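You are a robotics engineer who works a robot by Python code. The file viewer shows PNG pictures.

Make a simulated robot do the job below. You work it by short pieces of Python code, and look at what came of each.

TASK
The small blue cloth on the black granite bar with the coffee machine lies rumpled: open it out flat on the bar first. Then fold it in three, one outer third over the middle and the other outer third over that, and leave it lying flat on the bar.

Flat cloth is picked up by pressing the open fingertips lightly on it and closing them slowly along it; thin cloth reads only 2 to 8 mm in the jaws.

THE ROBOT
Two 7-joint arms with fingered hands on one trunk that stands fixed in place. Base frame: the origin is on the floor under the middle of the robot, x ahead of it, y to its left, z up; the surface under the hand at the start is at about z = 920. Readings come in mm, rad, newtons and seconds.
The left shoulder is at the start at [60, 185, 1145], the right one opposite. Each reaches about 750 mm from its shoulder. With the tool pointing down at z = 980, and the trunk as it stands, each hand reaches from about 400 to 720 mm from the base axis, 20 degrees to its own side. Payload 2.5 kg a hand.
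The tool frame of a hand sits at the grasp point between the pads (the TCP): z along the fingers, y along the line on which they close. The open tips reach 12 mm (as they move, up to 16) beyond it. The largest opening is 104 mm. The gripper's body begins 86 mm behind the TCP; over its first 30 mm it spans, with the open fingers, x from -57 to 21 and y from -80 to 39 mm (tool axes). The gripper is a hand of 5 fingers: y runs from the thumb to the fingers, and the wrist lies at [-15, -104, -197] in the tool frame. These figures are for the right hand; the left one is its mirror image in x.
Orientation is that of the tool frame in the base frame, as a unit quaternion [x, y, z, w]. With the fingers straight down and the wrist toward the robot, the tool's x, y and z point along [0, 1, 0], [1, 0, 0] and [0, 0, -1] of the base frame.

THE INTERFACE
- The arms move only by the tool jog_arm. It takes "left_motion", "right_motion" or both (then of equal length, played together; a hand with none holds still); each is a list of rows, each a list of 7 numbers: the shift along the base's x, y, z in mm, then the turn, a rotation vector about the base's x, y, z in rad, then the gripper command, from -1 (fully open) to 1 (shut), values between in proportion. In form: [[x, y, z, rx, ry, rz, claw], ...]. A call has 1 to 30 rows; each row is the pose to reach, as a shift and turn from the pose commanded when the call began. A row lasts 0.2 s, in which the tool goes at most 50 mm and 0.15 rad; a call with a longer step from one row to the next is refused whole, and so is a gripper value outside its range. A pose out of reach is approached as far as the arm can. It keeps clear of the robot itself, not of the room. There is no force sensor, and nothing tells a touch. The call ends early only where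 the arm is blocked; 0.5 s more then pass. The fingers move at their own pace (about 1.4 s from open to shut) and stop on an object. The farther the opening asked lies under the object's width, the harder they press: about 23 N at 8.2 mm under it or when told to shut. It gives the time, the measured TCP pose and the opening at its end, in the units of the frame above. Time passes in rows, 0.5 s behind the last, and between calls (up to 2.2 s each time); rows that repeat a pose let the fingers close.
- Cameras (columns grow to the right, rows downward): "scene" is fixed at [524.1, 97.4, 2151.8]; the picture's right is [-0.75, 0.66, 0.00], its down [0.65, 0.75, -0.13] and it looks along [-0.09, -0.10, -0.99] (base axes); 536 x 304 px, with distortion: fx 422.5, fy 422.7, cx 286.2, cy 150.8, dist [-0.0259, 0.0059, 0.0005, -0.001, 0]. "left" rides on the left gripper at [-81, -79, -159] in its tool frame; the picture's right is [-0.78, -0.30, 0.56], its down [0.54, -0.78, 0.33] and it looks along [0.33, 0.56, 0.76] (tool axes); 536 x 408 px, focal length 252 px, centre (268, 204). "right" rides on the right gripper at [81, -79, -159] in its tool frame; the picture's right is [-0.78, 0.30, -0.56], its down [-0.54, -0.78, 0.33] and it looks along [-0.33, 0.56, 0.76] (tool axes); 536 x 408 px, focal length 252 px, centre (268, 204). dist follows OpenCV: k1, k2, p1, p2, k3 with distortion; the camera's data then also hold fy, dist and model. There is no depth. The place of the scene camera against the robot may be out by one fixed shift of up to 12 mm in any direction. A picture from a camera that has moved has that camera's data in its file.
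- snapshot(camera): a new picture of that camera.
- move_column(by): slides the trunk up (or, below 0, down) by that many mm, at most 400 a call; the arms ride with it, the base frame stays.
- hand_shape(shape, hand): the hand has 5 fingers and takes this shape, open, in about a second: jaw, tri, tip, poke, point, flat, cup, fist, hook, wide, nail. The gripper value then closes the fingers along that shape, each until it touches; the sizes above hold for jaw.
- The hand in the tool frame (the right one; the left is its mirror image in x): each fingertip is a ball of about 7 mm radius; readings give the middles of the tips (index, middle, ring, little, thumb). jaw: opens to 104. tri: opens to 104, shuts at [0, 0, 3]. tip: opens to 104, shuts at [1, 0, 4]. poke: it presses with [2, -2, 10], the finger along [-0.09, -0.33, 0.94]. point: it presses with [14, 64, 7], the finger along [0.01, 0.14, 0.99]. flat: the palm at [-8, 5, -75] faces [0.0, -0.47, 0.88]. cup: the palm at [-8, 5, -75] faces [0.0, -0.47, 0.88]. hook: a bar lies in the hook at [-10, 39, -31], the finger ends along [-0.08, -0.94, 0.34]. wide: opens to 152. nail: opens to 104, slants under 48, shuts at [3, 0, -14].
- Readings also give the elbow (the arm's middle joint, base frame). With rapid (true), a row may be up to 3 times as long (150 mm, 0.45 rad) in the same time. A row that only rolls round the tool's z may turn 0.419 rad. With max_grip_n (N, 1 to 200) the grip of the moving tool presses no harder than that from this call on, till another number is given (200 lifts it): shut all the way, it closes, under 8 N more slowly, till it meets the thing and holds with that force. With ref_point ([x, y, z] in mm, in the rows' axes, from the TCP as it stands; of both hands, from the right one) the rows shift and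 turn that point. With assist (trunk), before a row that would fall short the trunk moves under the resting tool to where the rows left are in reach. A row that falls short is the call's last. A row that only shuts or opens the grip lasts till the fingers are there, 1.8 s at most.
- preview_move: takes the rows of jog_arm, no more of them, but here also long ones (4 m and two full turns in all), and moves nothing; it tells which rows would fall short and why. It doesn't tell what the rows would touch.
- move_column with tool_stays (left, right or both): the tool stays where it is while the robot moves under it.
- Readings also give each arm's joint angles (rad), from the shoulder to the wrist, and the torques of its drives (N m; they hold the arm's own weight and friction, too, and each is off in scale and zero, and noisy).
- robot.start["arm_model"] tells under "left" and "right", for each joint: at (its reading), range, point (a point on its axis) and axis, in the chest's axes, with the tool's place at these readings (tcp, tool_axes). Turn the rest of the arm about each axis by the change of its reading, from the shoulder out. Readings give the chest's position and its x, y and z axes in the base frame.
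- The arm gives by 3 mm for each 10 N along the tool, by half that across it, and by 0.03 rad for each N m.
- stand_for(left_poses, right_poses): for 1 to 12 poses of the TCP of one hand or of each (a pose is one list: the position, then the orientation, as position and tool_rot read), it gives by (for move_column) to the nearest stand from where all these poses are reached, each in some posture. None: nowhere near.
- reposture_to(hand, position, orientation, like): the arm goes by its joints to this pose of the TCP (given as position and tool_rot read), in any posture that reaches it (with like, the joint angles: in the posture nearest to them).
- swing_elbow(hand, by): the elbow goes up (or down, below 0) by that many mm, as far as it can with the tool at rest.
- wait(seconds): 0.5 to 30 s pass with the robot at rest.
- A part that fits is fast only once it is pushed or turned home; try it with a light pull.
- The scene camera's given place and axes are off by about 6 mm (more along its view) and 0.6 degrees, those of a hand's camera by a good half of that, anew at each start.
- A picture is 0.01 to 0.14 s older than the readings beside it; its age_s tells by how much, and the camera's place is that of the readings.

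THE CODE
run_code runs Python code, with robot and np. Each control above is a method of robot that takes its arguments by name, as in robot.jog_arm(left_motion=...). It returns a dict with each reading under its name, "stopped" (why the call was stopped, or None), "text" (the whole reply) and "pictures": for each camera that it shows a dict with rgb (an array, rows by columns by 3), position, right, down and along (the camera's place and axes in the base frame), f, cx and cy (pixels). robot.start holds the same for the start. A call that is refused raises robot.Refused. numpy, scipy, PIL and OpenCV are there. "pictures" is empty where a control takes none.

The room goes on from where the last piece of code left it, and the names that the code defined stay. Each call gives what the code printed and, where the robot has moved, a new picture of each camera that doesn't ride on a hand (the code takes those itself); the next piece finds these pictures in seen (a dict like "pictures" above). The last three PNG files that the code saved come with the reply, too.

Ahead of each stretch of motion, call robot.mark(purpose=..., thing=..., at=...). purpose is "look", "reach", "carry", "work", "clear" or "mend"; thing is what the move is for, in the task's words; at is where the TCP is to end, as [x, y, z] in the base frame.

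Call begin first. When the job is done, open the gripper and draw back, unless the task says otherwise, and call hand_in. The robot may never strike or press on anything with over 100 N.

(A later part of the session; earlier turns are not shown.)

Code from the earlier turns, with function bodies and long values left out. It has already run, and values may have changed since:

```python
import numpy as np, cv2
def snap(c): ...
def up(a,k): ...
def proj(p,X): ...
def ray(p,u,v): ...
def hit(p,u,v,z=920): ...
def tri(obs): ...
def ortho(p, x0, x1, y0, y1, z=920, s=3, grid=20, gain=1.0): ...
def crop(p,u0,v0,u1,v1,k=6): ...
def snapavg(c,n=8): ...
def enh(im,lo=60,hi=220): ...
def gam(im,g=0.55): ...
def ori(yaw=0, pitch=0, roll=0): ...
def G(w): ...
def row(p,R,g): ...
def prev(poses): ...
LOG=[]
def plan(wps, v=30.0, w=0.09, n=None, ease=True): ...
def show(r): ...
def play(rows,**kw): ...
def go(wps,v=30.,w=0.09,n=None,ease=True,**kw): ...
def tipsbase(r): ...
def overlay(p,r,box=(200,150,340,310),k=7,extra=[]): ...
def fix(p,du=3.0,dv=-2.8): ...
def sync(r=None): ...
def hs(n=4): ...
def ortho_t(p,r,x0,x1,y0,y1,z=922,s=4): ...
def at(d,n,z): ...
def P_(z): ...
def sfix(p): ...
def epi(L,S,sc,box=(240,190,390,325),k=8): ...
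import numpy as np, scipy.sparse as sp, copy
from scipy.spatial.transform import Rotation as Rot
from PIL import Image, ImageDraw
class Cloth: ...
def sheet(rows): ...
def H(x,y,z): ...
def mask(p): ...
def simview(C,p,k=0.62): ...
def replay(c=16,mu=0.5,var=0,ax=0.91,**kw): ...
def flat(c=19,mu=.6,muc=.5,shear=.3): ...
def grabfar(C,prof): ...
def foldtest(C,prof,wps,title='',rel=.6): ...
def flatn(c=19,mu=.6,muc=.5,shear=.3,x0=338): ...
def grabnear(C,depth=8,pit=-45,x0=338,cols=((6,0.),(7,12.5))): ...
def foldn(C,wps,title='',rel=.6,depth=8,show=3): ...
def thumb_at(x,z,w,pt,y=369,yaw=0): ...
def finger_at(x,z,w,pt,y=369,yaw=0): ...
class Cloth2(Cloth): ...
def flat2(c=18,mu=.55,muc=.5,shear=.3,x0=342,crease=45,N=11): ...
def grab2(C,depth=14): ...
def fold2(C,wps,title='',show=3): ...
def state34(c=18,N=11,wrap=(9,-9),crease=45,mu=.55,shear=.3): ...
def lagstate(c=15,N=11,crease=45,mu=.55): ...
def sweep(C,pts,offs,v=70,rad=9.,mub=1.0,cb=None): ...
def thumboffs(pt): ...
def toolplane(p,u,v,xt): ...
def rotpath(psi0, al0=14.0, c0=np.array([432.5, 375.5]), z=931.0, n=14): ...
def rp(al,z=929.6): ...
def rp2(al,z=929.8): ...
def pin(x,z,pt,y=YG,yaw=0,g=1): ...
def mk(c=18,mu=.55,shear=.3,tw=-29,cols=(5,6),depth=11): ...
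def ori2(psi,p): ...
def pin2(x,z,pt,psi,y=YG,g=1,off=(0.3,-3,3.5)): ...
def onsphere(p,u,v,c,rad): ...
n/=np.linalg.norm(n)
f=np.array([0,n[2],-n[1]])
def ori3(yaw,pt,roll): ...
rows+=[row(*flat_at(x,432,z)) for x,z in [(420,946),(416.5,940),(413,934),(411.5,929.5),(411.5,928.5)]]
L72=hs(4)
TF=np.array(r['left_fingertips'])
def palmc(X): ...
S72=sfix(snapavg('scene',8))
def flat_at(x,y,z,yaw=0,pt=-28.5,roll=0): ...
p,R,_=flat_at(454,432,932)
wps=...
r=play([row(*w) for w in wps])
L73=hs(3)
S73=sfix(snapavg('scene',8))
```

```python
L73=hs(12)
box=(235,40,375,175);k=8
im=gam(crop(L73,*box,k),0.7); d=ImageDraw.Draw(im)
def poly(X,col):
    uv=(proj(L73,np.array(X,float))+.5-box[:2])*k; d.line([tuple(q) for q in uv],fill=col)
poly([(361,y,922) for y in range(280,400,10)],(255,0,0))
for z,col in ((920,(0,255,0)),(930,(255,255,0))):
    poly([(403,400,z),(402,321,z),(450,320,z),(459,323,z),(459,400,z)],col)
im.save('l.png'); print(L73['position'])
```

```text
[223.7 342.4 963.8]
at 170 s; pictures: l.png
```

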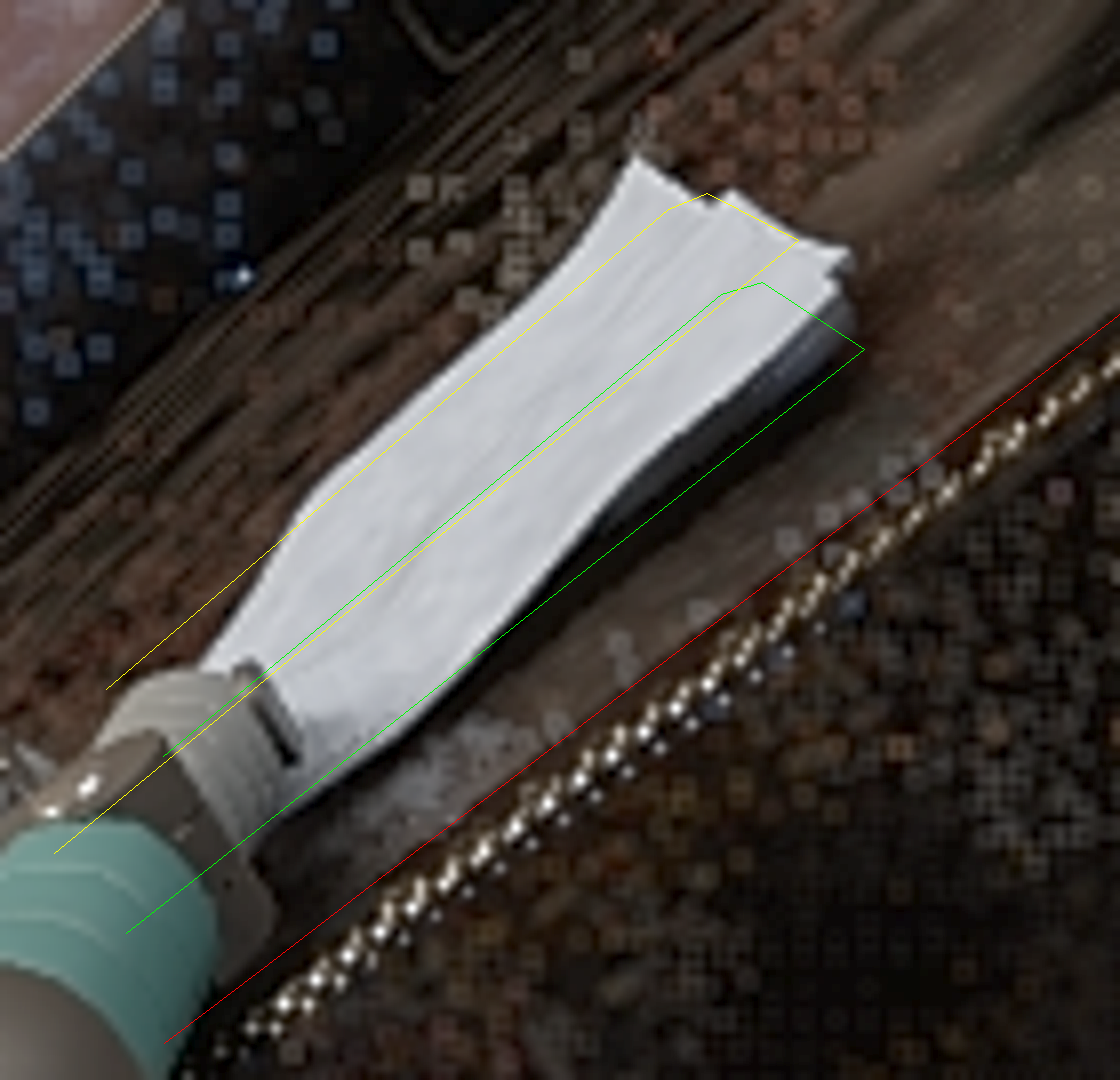

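```python
wps=[flat_at(451,432,929.3),flat_at(448,432,928.6,pt=-28.2),flat_at(447,432,927.2,pt=-28),flat_at(447,432,927,pt=-28)]
r=play([row(*w) for w in wps])
L74=hs(4); gam(crop(L74,235,40,375,175,6),0.7).save('l.png')
S74=sfix(snapavg('scene',8)); enh(ortho(S74,330,480,290,500,z=926,s=4,grid=20),20,220).save('s.png')
```

```text
t 170.9 stop None pos [361.7, 422.7, 863.1] err [-0.   0.7  2.6] roterr [ 0.001 -0.004  0.002] w 95.8
  tips [[-12.0, 95.9, -24.5], [10.0, 106.5, -18.7], [32.9, 98.3, -23.9], [54.5, 74.8, -36.2], [-39.8, 57.4, -47.5]]
  tips base [[434.6, 410.8, 930.1], [446.6, 432.8, 930.0], [436.9, 455.7, 930.7], [410.4, 477.2, 930.4], [389.8, 382.9, 932.1]]
  q [-0.478, 0.421, 0.84, 1.995, 1.25, -0.874, -0.625] tau [0.5, 4.78, 2.85, 2.68, 0.37, 0.58, -0.15] elbow [-37.9, 307.6, 928.2]
at 171 s; pictures: scene, l.png, s.png
```

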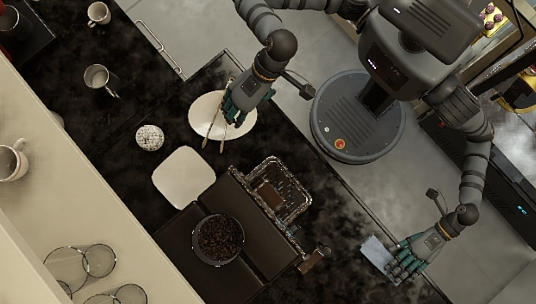

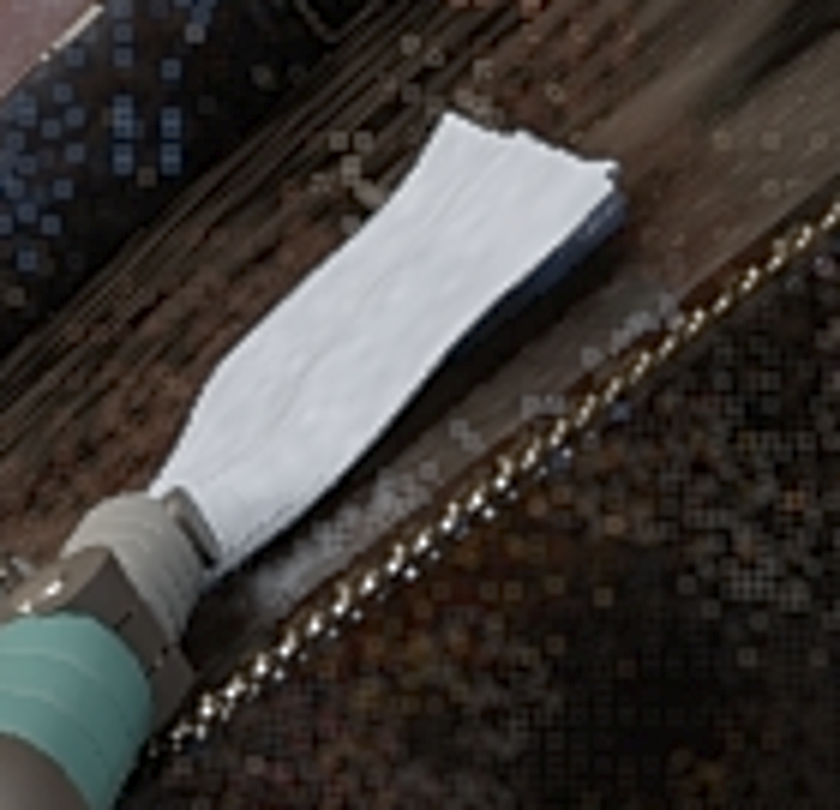

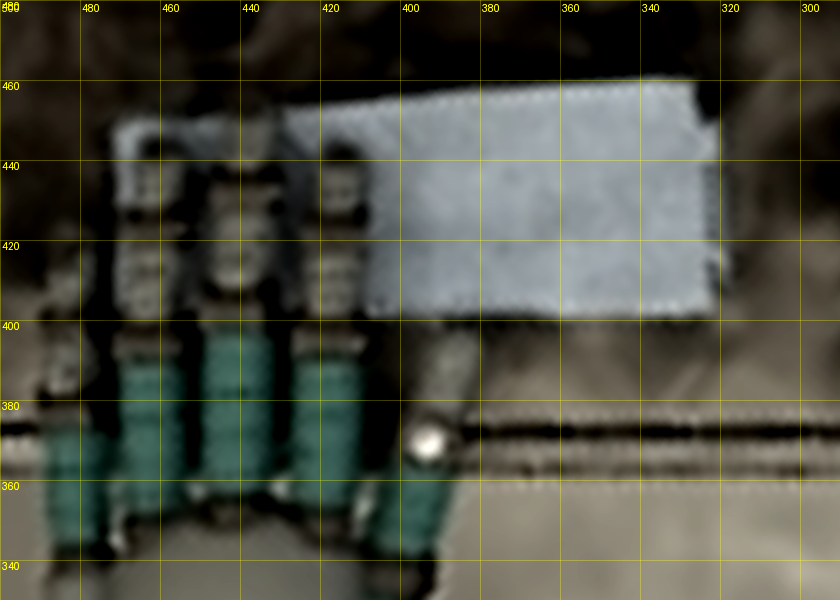

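```python
wps=[flat_at(447,432,933,pt=-28),flat_at(449,428,950,pt=-28),flat_at(454,400,958,pt=-28),flat_at(459,365,957,pt=-28),flat_at(461,353,949,pt=-28),flat_at(461,352,940,pt=-28),
     flat_at(459,352,934,pt=-28),flat_at(455,352,931.5,pt=-28),flat_at(451,352,929.5,pt=-28),flat_at(450,352,927,pt=-28),flat_at(450,352,927,pt=-28),flat_at(450,352,927,pt=-28),
     flat_at(450,352,936,pt=-28),flat_at(446,354,960,pt=-28),flat_at(430,362,990,pt=-27)]
r=play([row(*w) for w in wps])
L75=hs(10); up(L75['rgb'],2).save('l.png')
S75=sfix(snapavg('scene',8)); enh(ortho(S75,330,480,290,500,z=926,s=4,grid=20),20,220).save('s.png')
```

```text
t 174.5 stop None pos [344.3, 351.1, 927.8] err [ 0.7 -0.9  2.8] roterr [-0.002  0.005  0.002] w 95.8
  tips [[-12.0, 95.9, -24.5], [10.0, 106.5, -18.7], [32.9, 98.3, -23.9], [54.5, 74.8, -36.2], [-41.4, 56.9, -47.2]]
  tips base [[419.0, 339.4, 992.8], [431.0, 361.4, 992.4], [421.3, 384.3, 993.3], [394.7, 405.9, 993.7], [374.0, 309.9, 995.6]]
  q [-0.517, 0.387, 0.874, 2.414, 1.025, -1.068, -0.216] tau [0.65, 4.68, 2.81, 2.74, 0.24, 1.24, -0.08] elbow [-48.6, 300.4, 926.1]
at 175 s; pictures: scene, l.png, s.png
```

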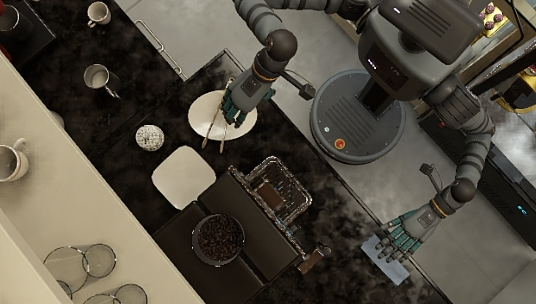

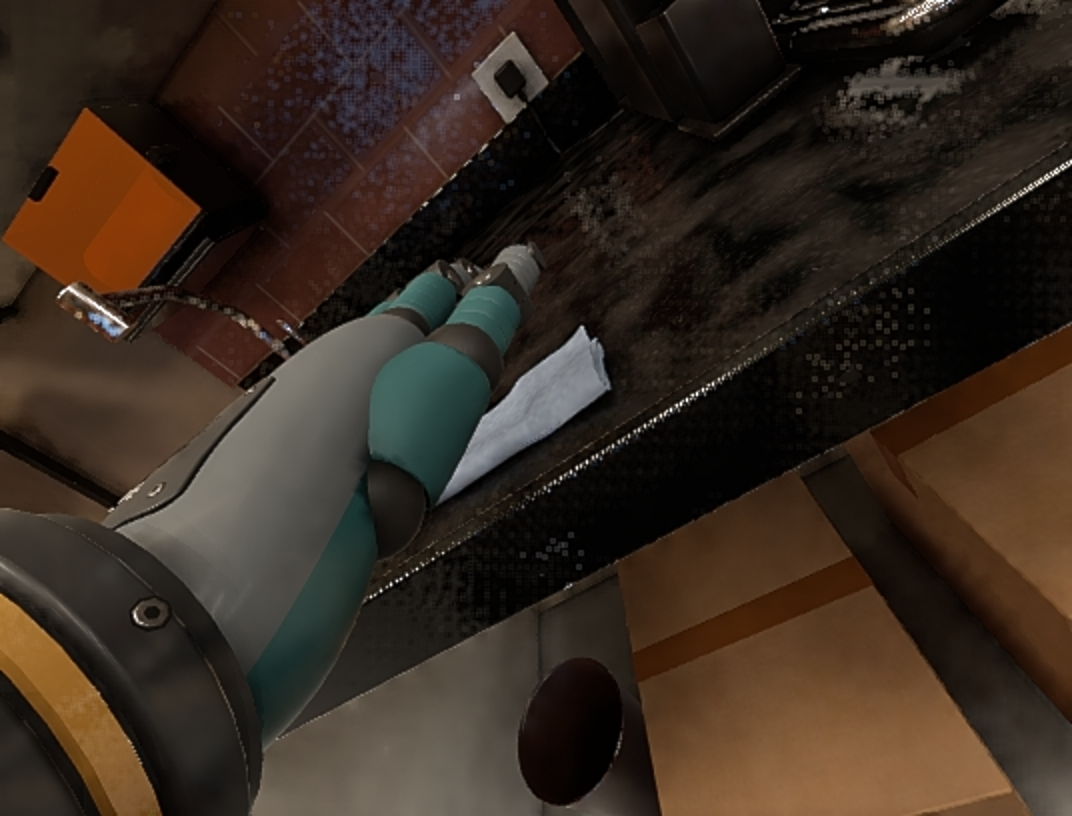

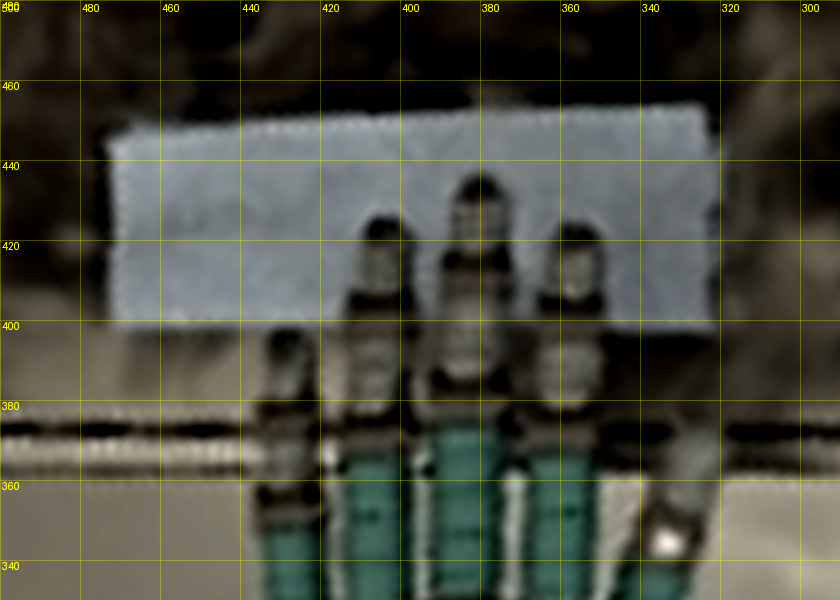

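```python
robot.mark(purpose='clear',thing='blue cloth: folded, hand away',at=[330,470,1030])
r=go([((338,385,975),ori(0,-24),-1.0),((330,470,1030),ori(0,-18),-1.0)],v=28,w=0.1)
L76=hs(14); S76=sfix(snapavg('scene',14))
enh(crop(L76,290,120,440,270,7),40,220).save('l.png'); enh(ortho(S76,350,480,290,500,z=926,s=5,grid=10),20,200).save('s.png')
enh(ortho(L76,350,480,290,500,z=926,s=5,grid=10),40,220).save('r.png'); print(L76['position'])
```

```text
t 176.4 stop None pos [329.8, 470.9, 1031.2] err [-0.2  0.9  1.2] roterr [-0.001 -0.003 -0.003] w 95.8
  tips [[-12.0, 95.9, -24.5], [10.0, 106.5, -18.7], [32.9, 98.3, -23.9], [54.5, 74.8, -36.2], [-41.4, 56.9, -47.2]]
  tips base [[413.3, 458.7, 1084.4], [425.2, 480.7, 1082.1], [415.9, 503.6, 1084.5], [389.8, 525.3, 1088.8], [369.0, 429.4, 1093.8]]
  q [-0.454, 0.913, 1.271, 1.984, 1.415, -1.445, -0.223] tau [1.51, 7.76, 4.14, 1.52, 0.18, 1.17, 0.06] elbow [-1.9, 410.9, 1009.7]
[ 207.1  390.5 1156.1]
at 176 s; pictures: scene, l.png, s.png, r.png
```

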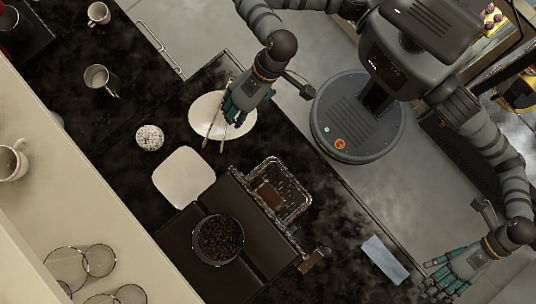

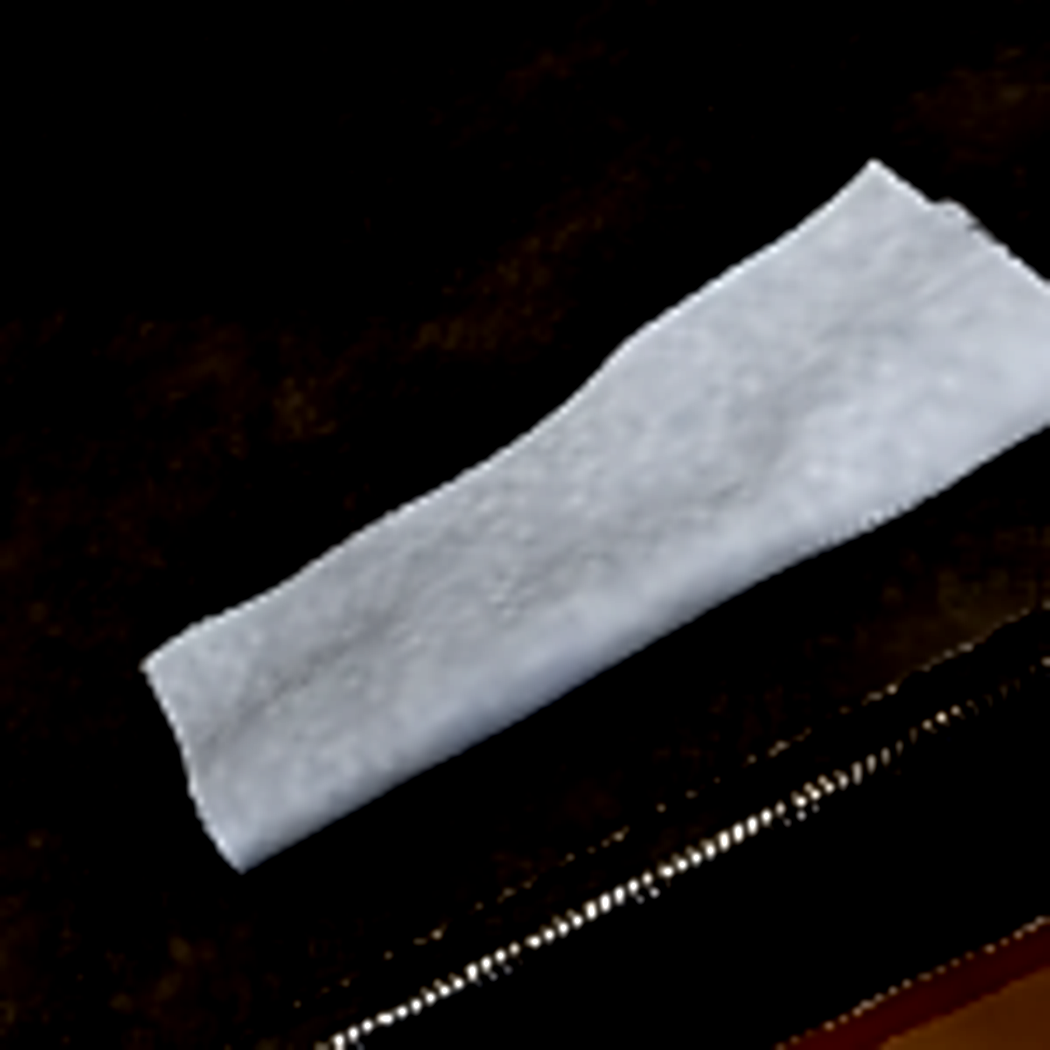

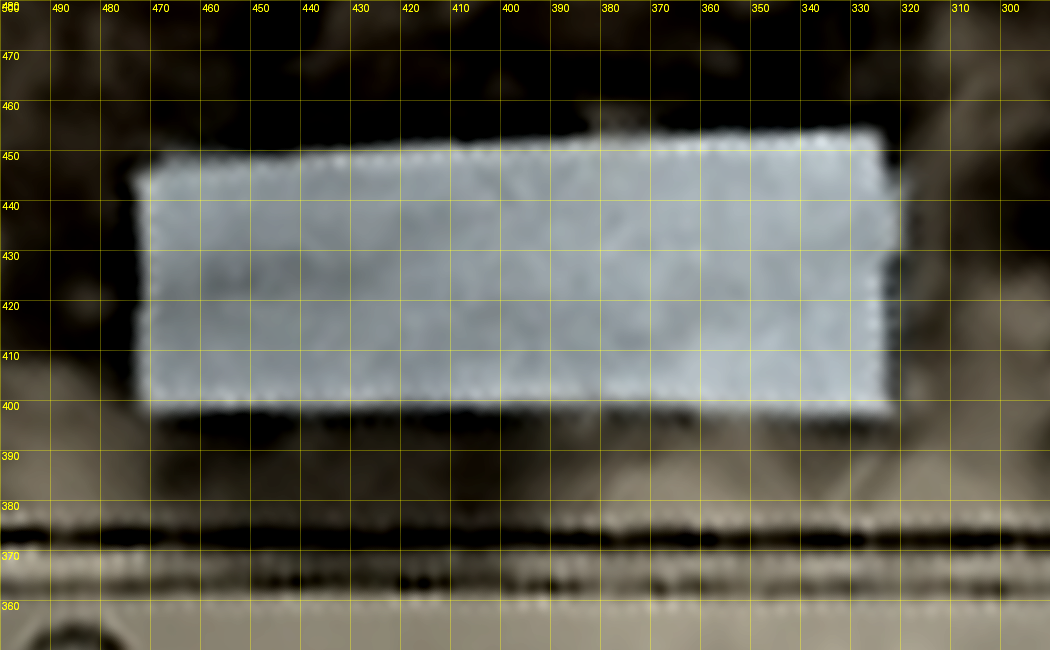

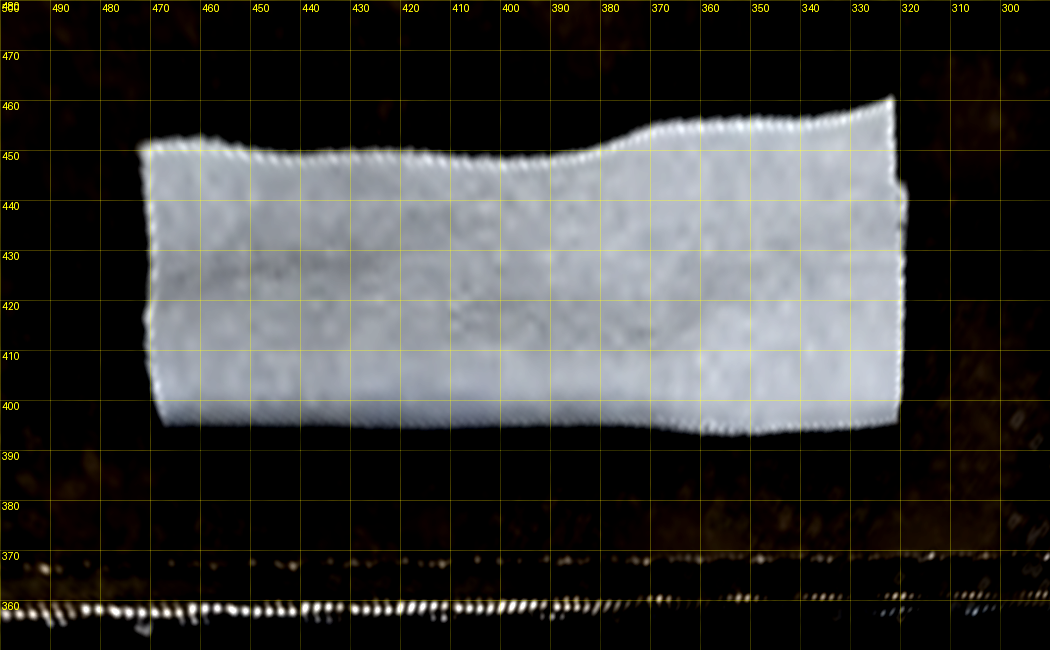

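```python
A=robot.start['pictures']['scene']['rgb']; B=S76['rgb']
D=np.abs(cv2.GaussianBlur(A.astype(np.float32),(0,0),0.8)-cv2.GaussianBlur(B.astype(np.float32),(0,0),0.8)).max(2)
W=Image.new('RGB',(1072,1216)); W.paste(up(A,2),(0,0)); W.paste(up(B,2),(0,608)); W.save('s.png')
up(np.dstack([np.clip(D*4,0,255).astype(np.uint8)]*3),2).save('l.png')
```

```text
at 176 s; pictures: s.png, l.png
```

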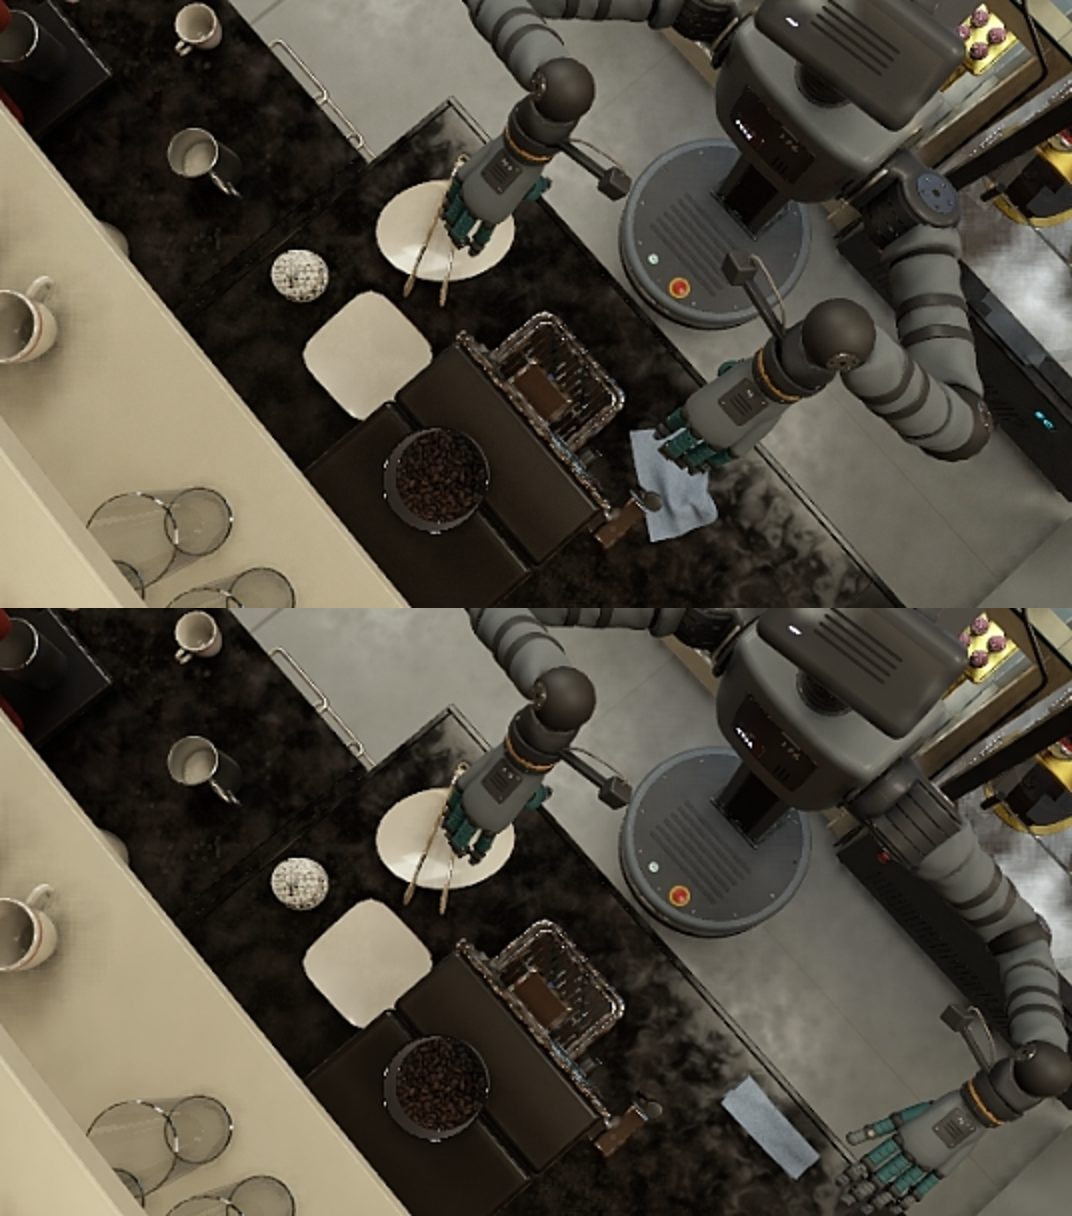

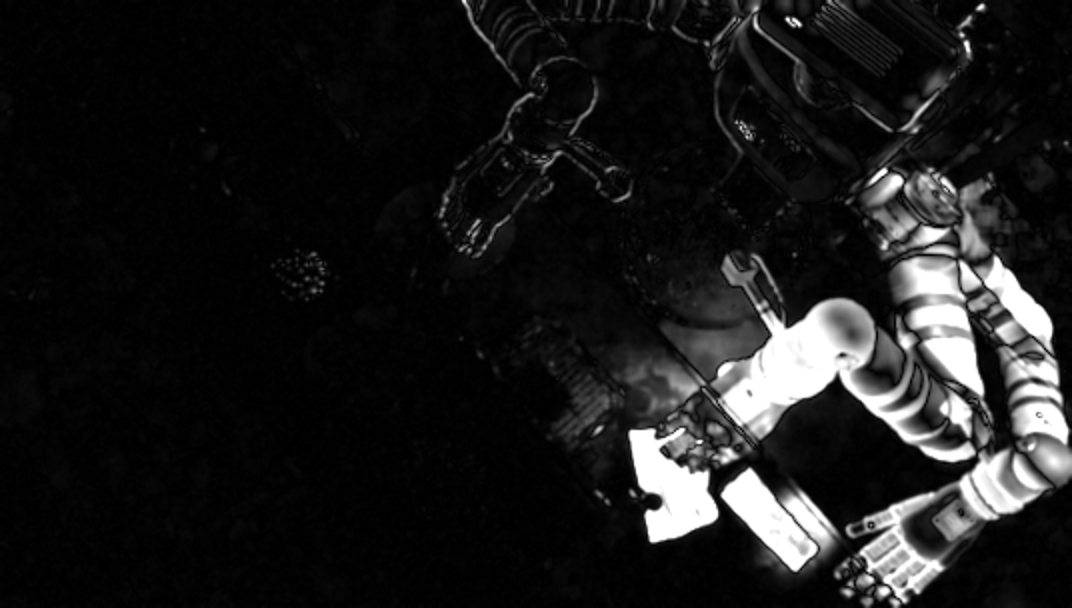

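Request:
hand_in()

```text
Handed in.
```

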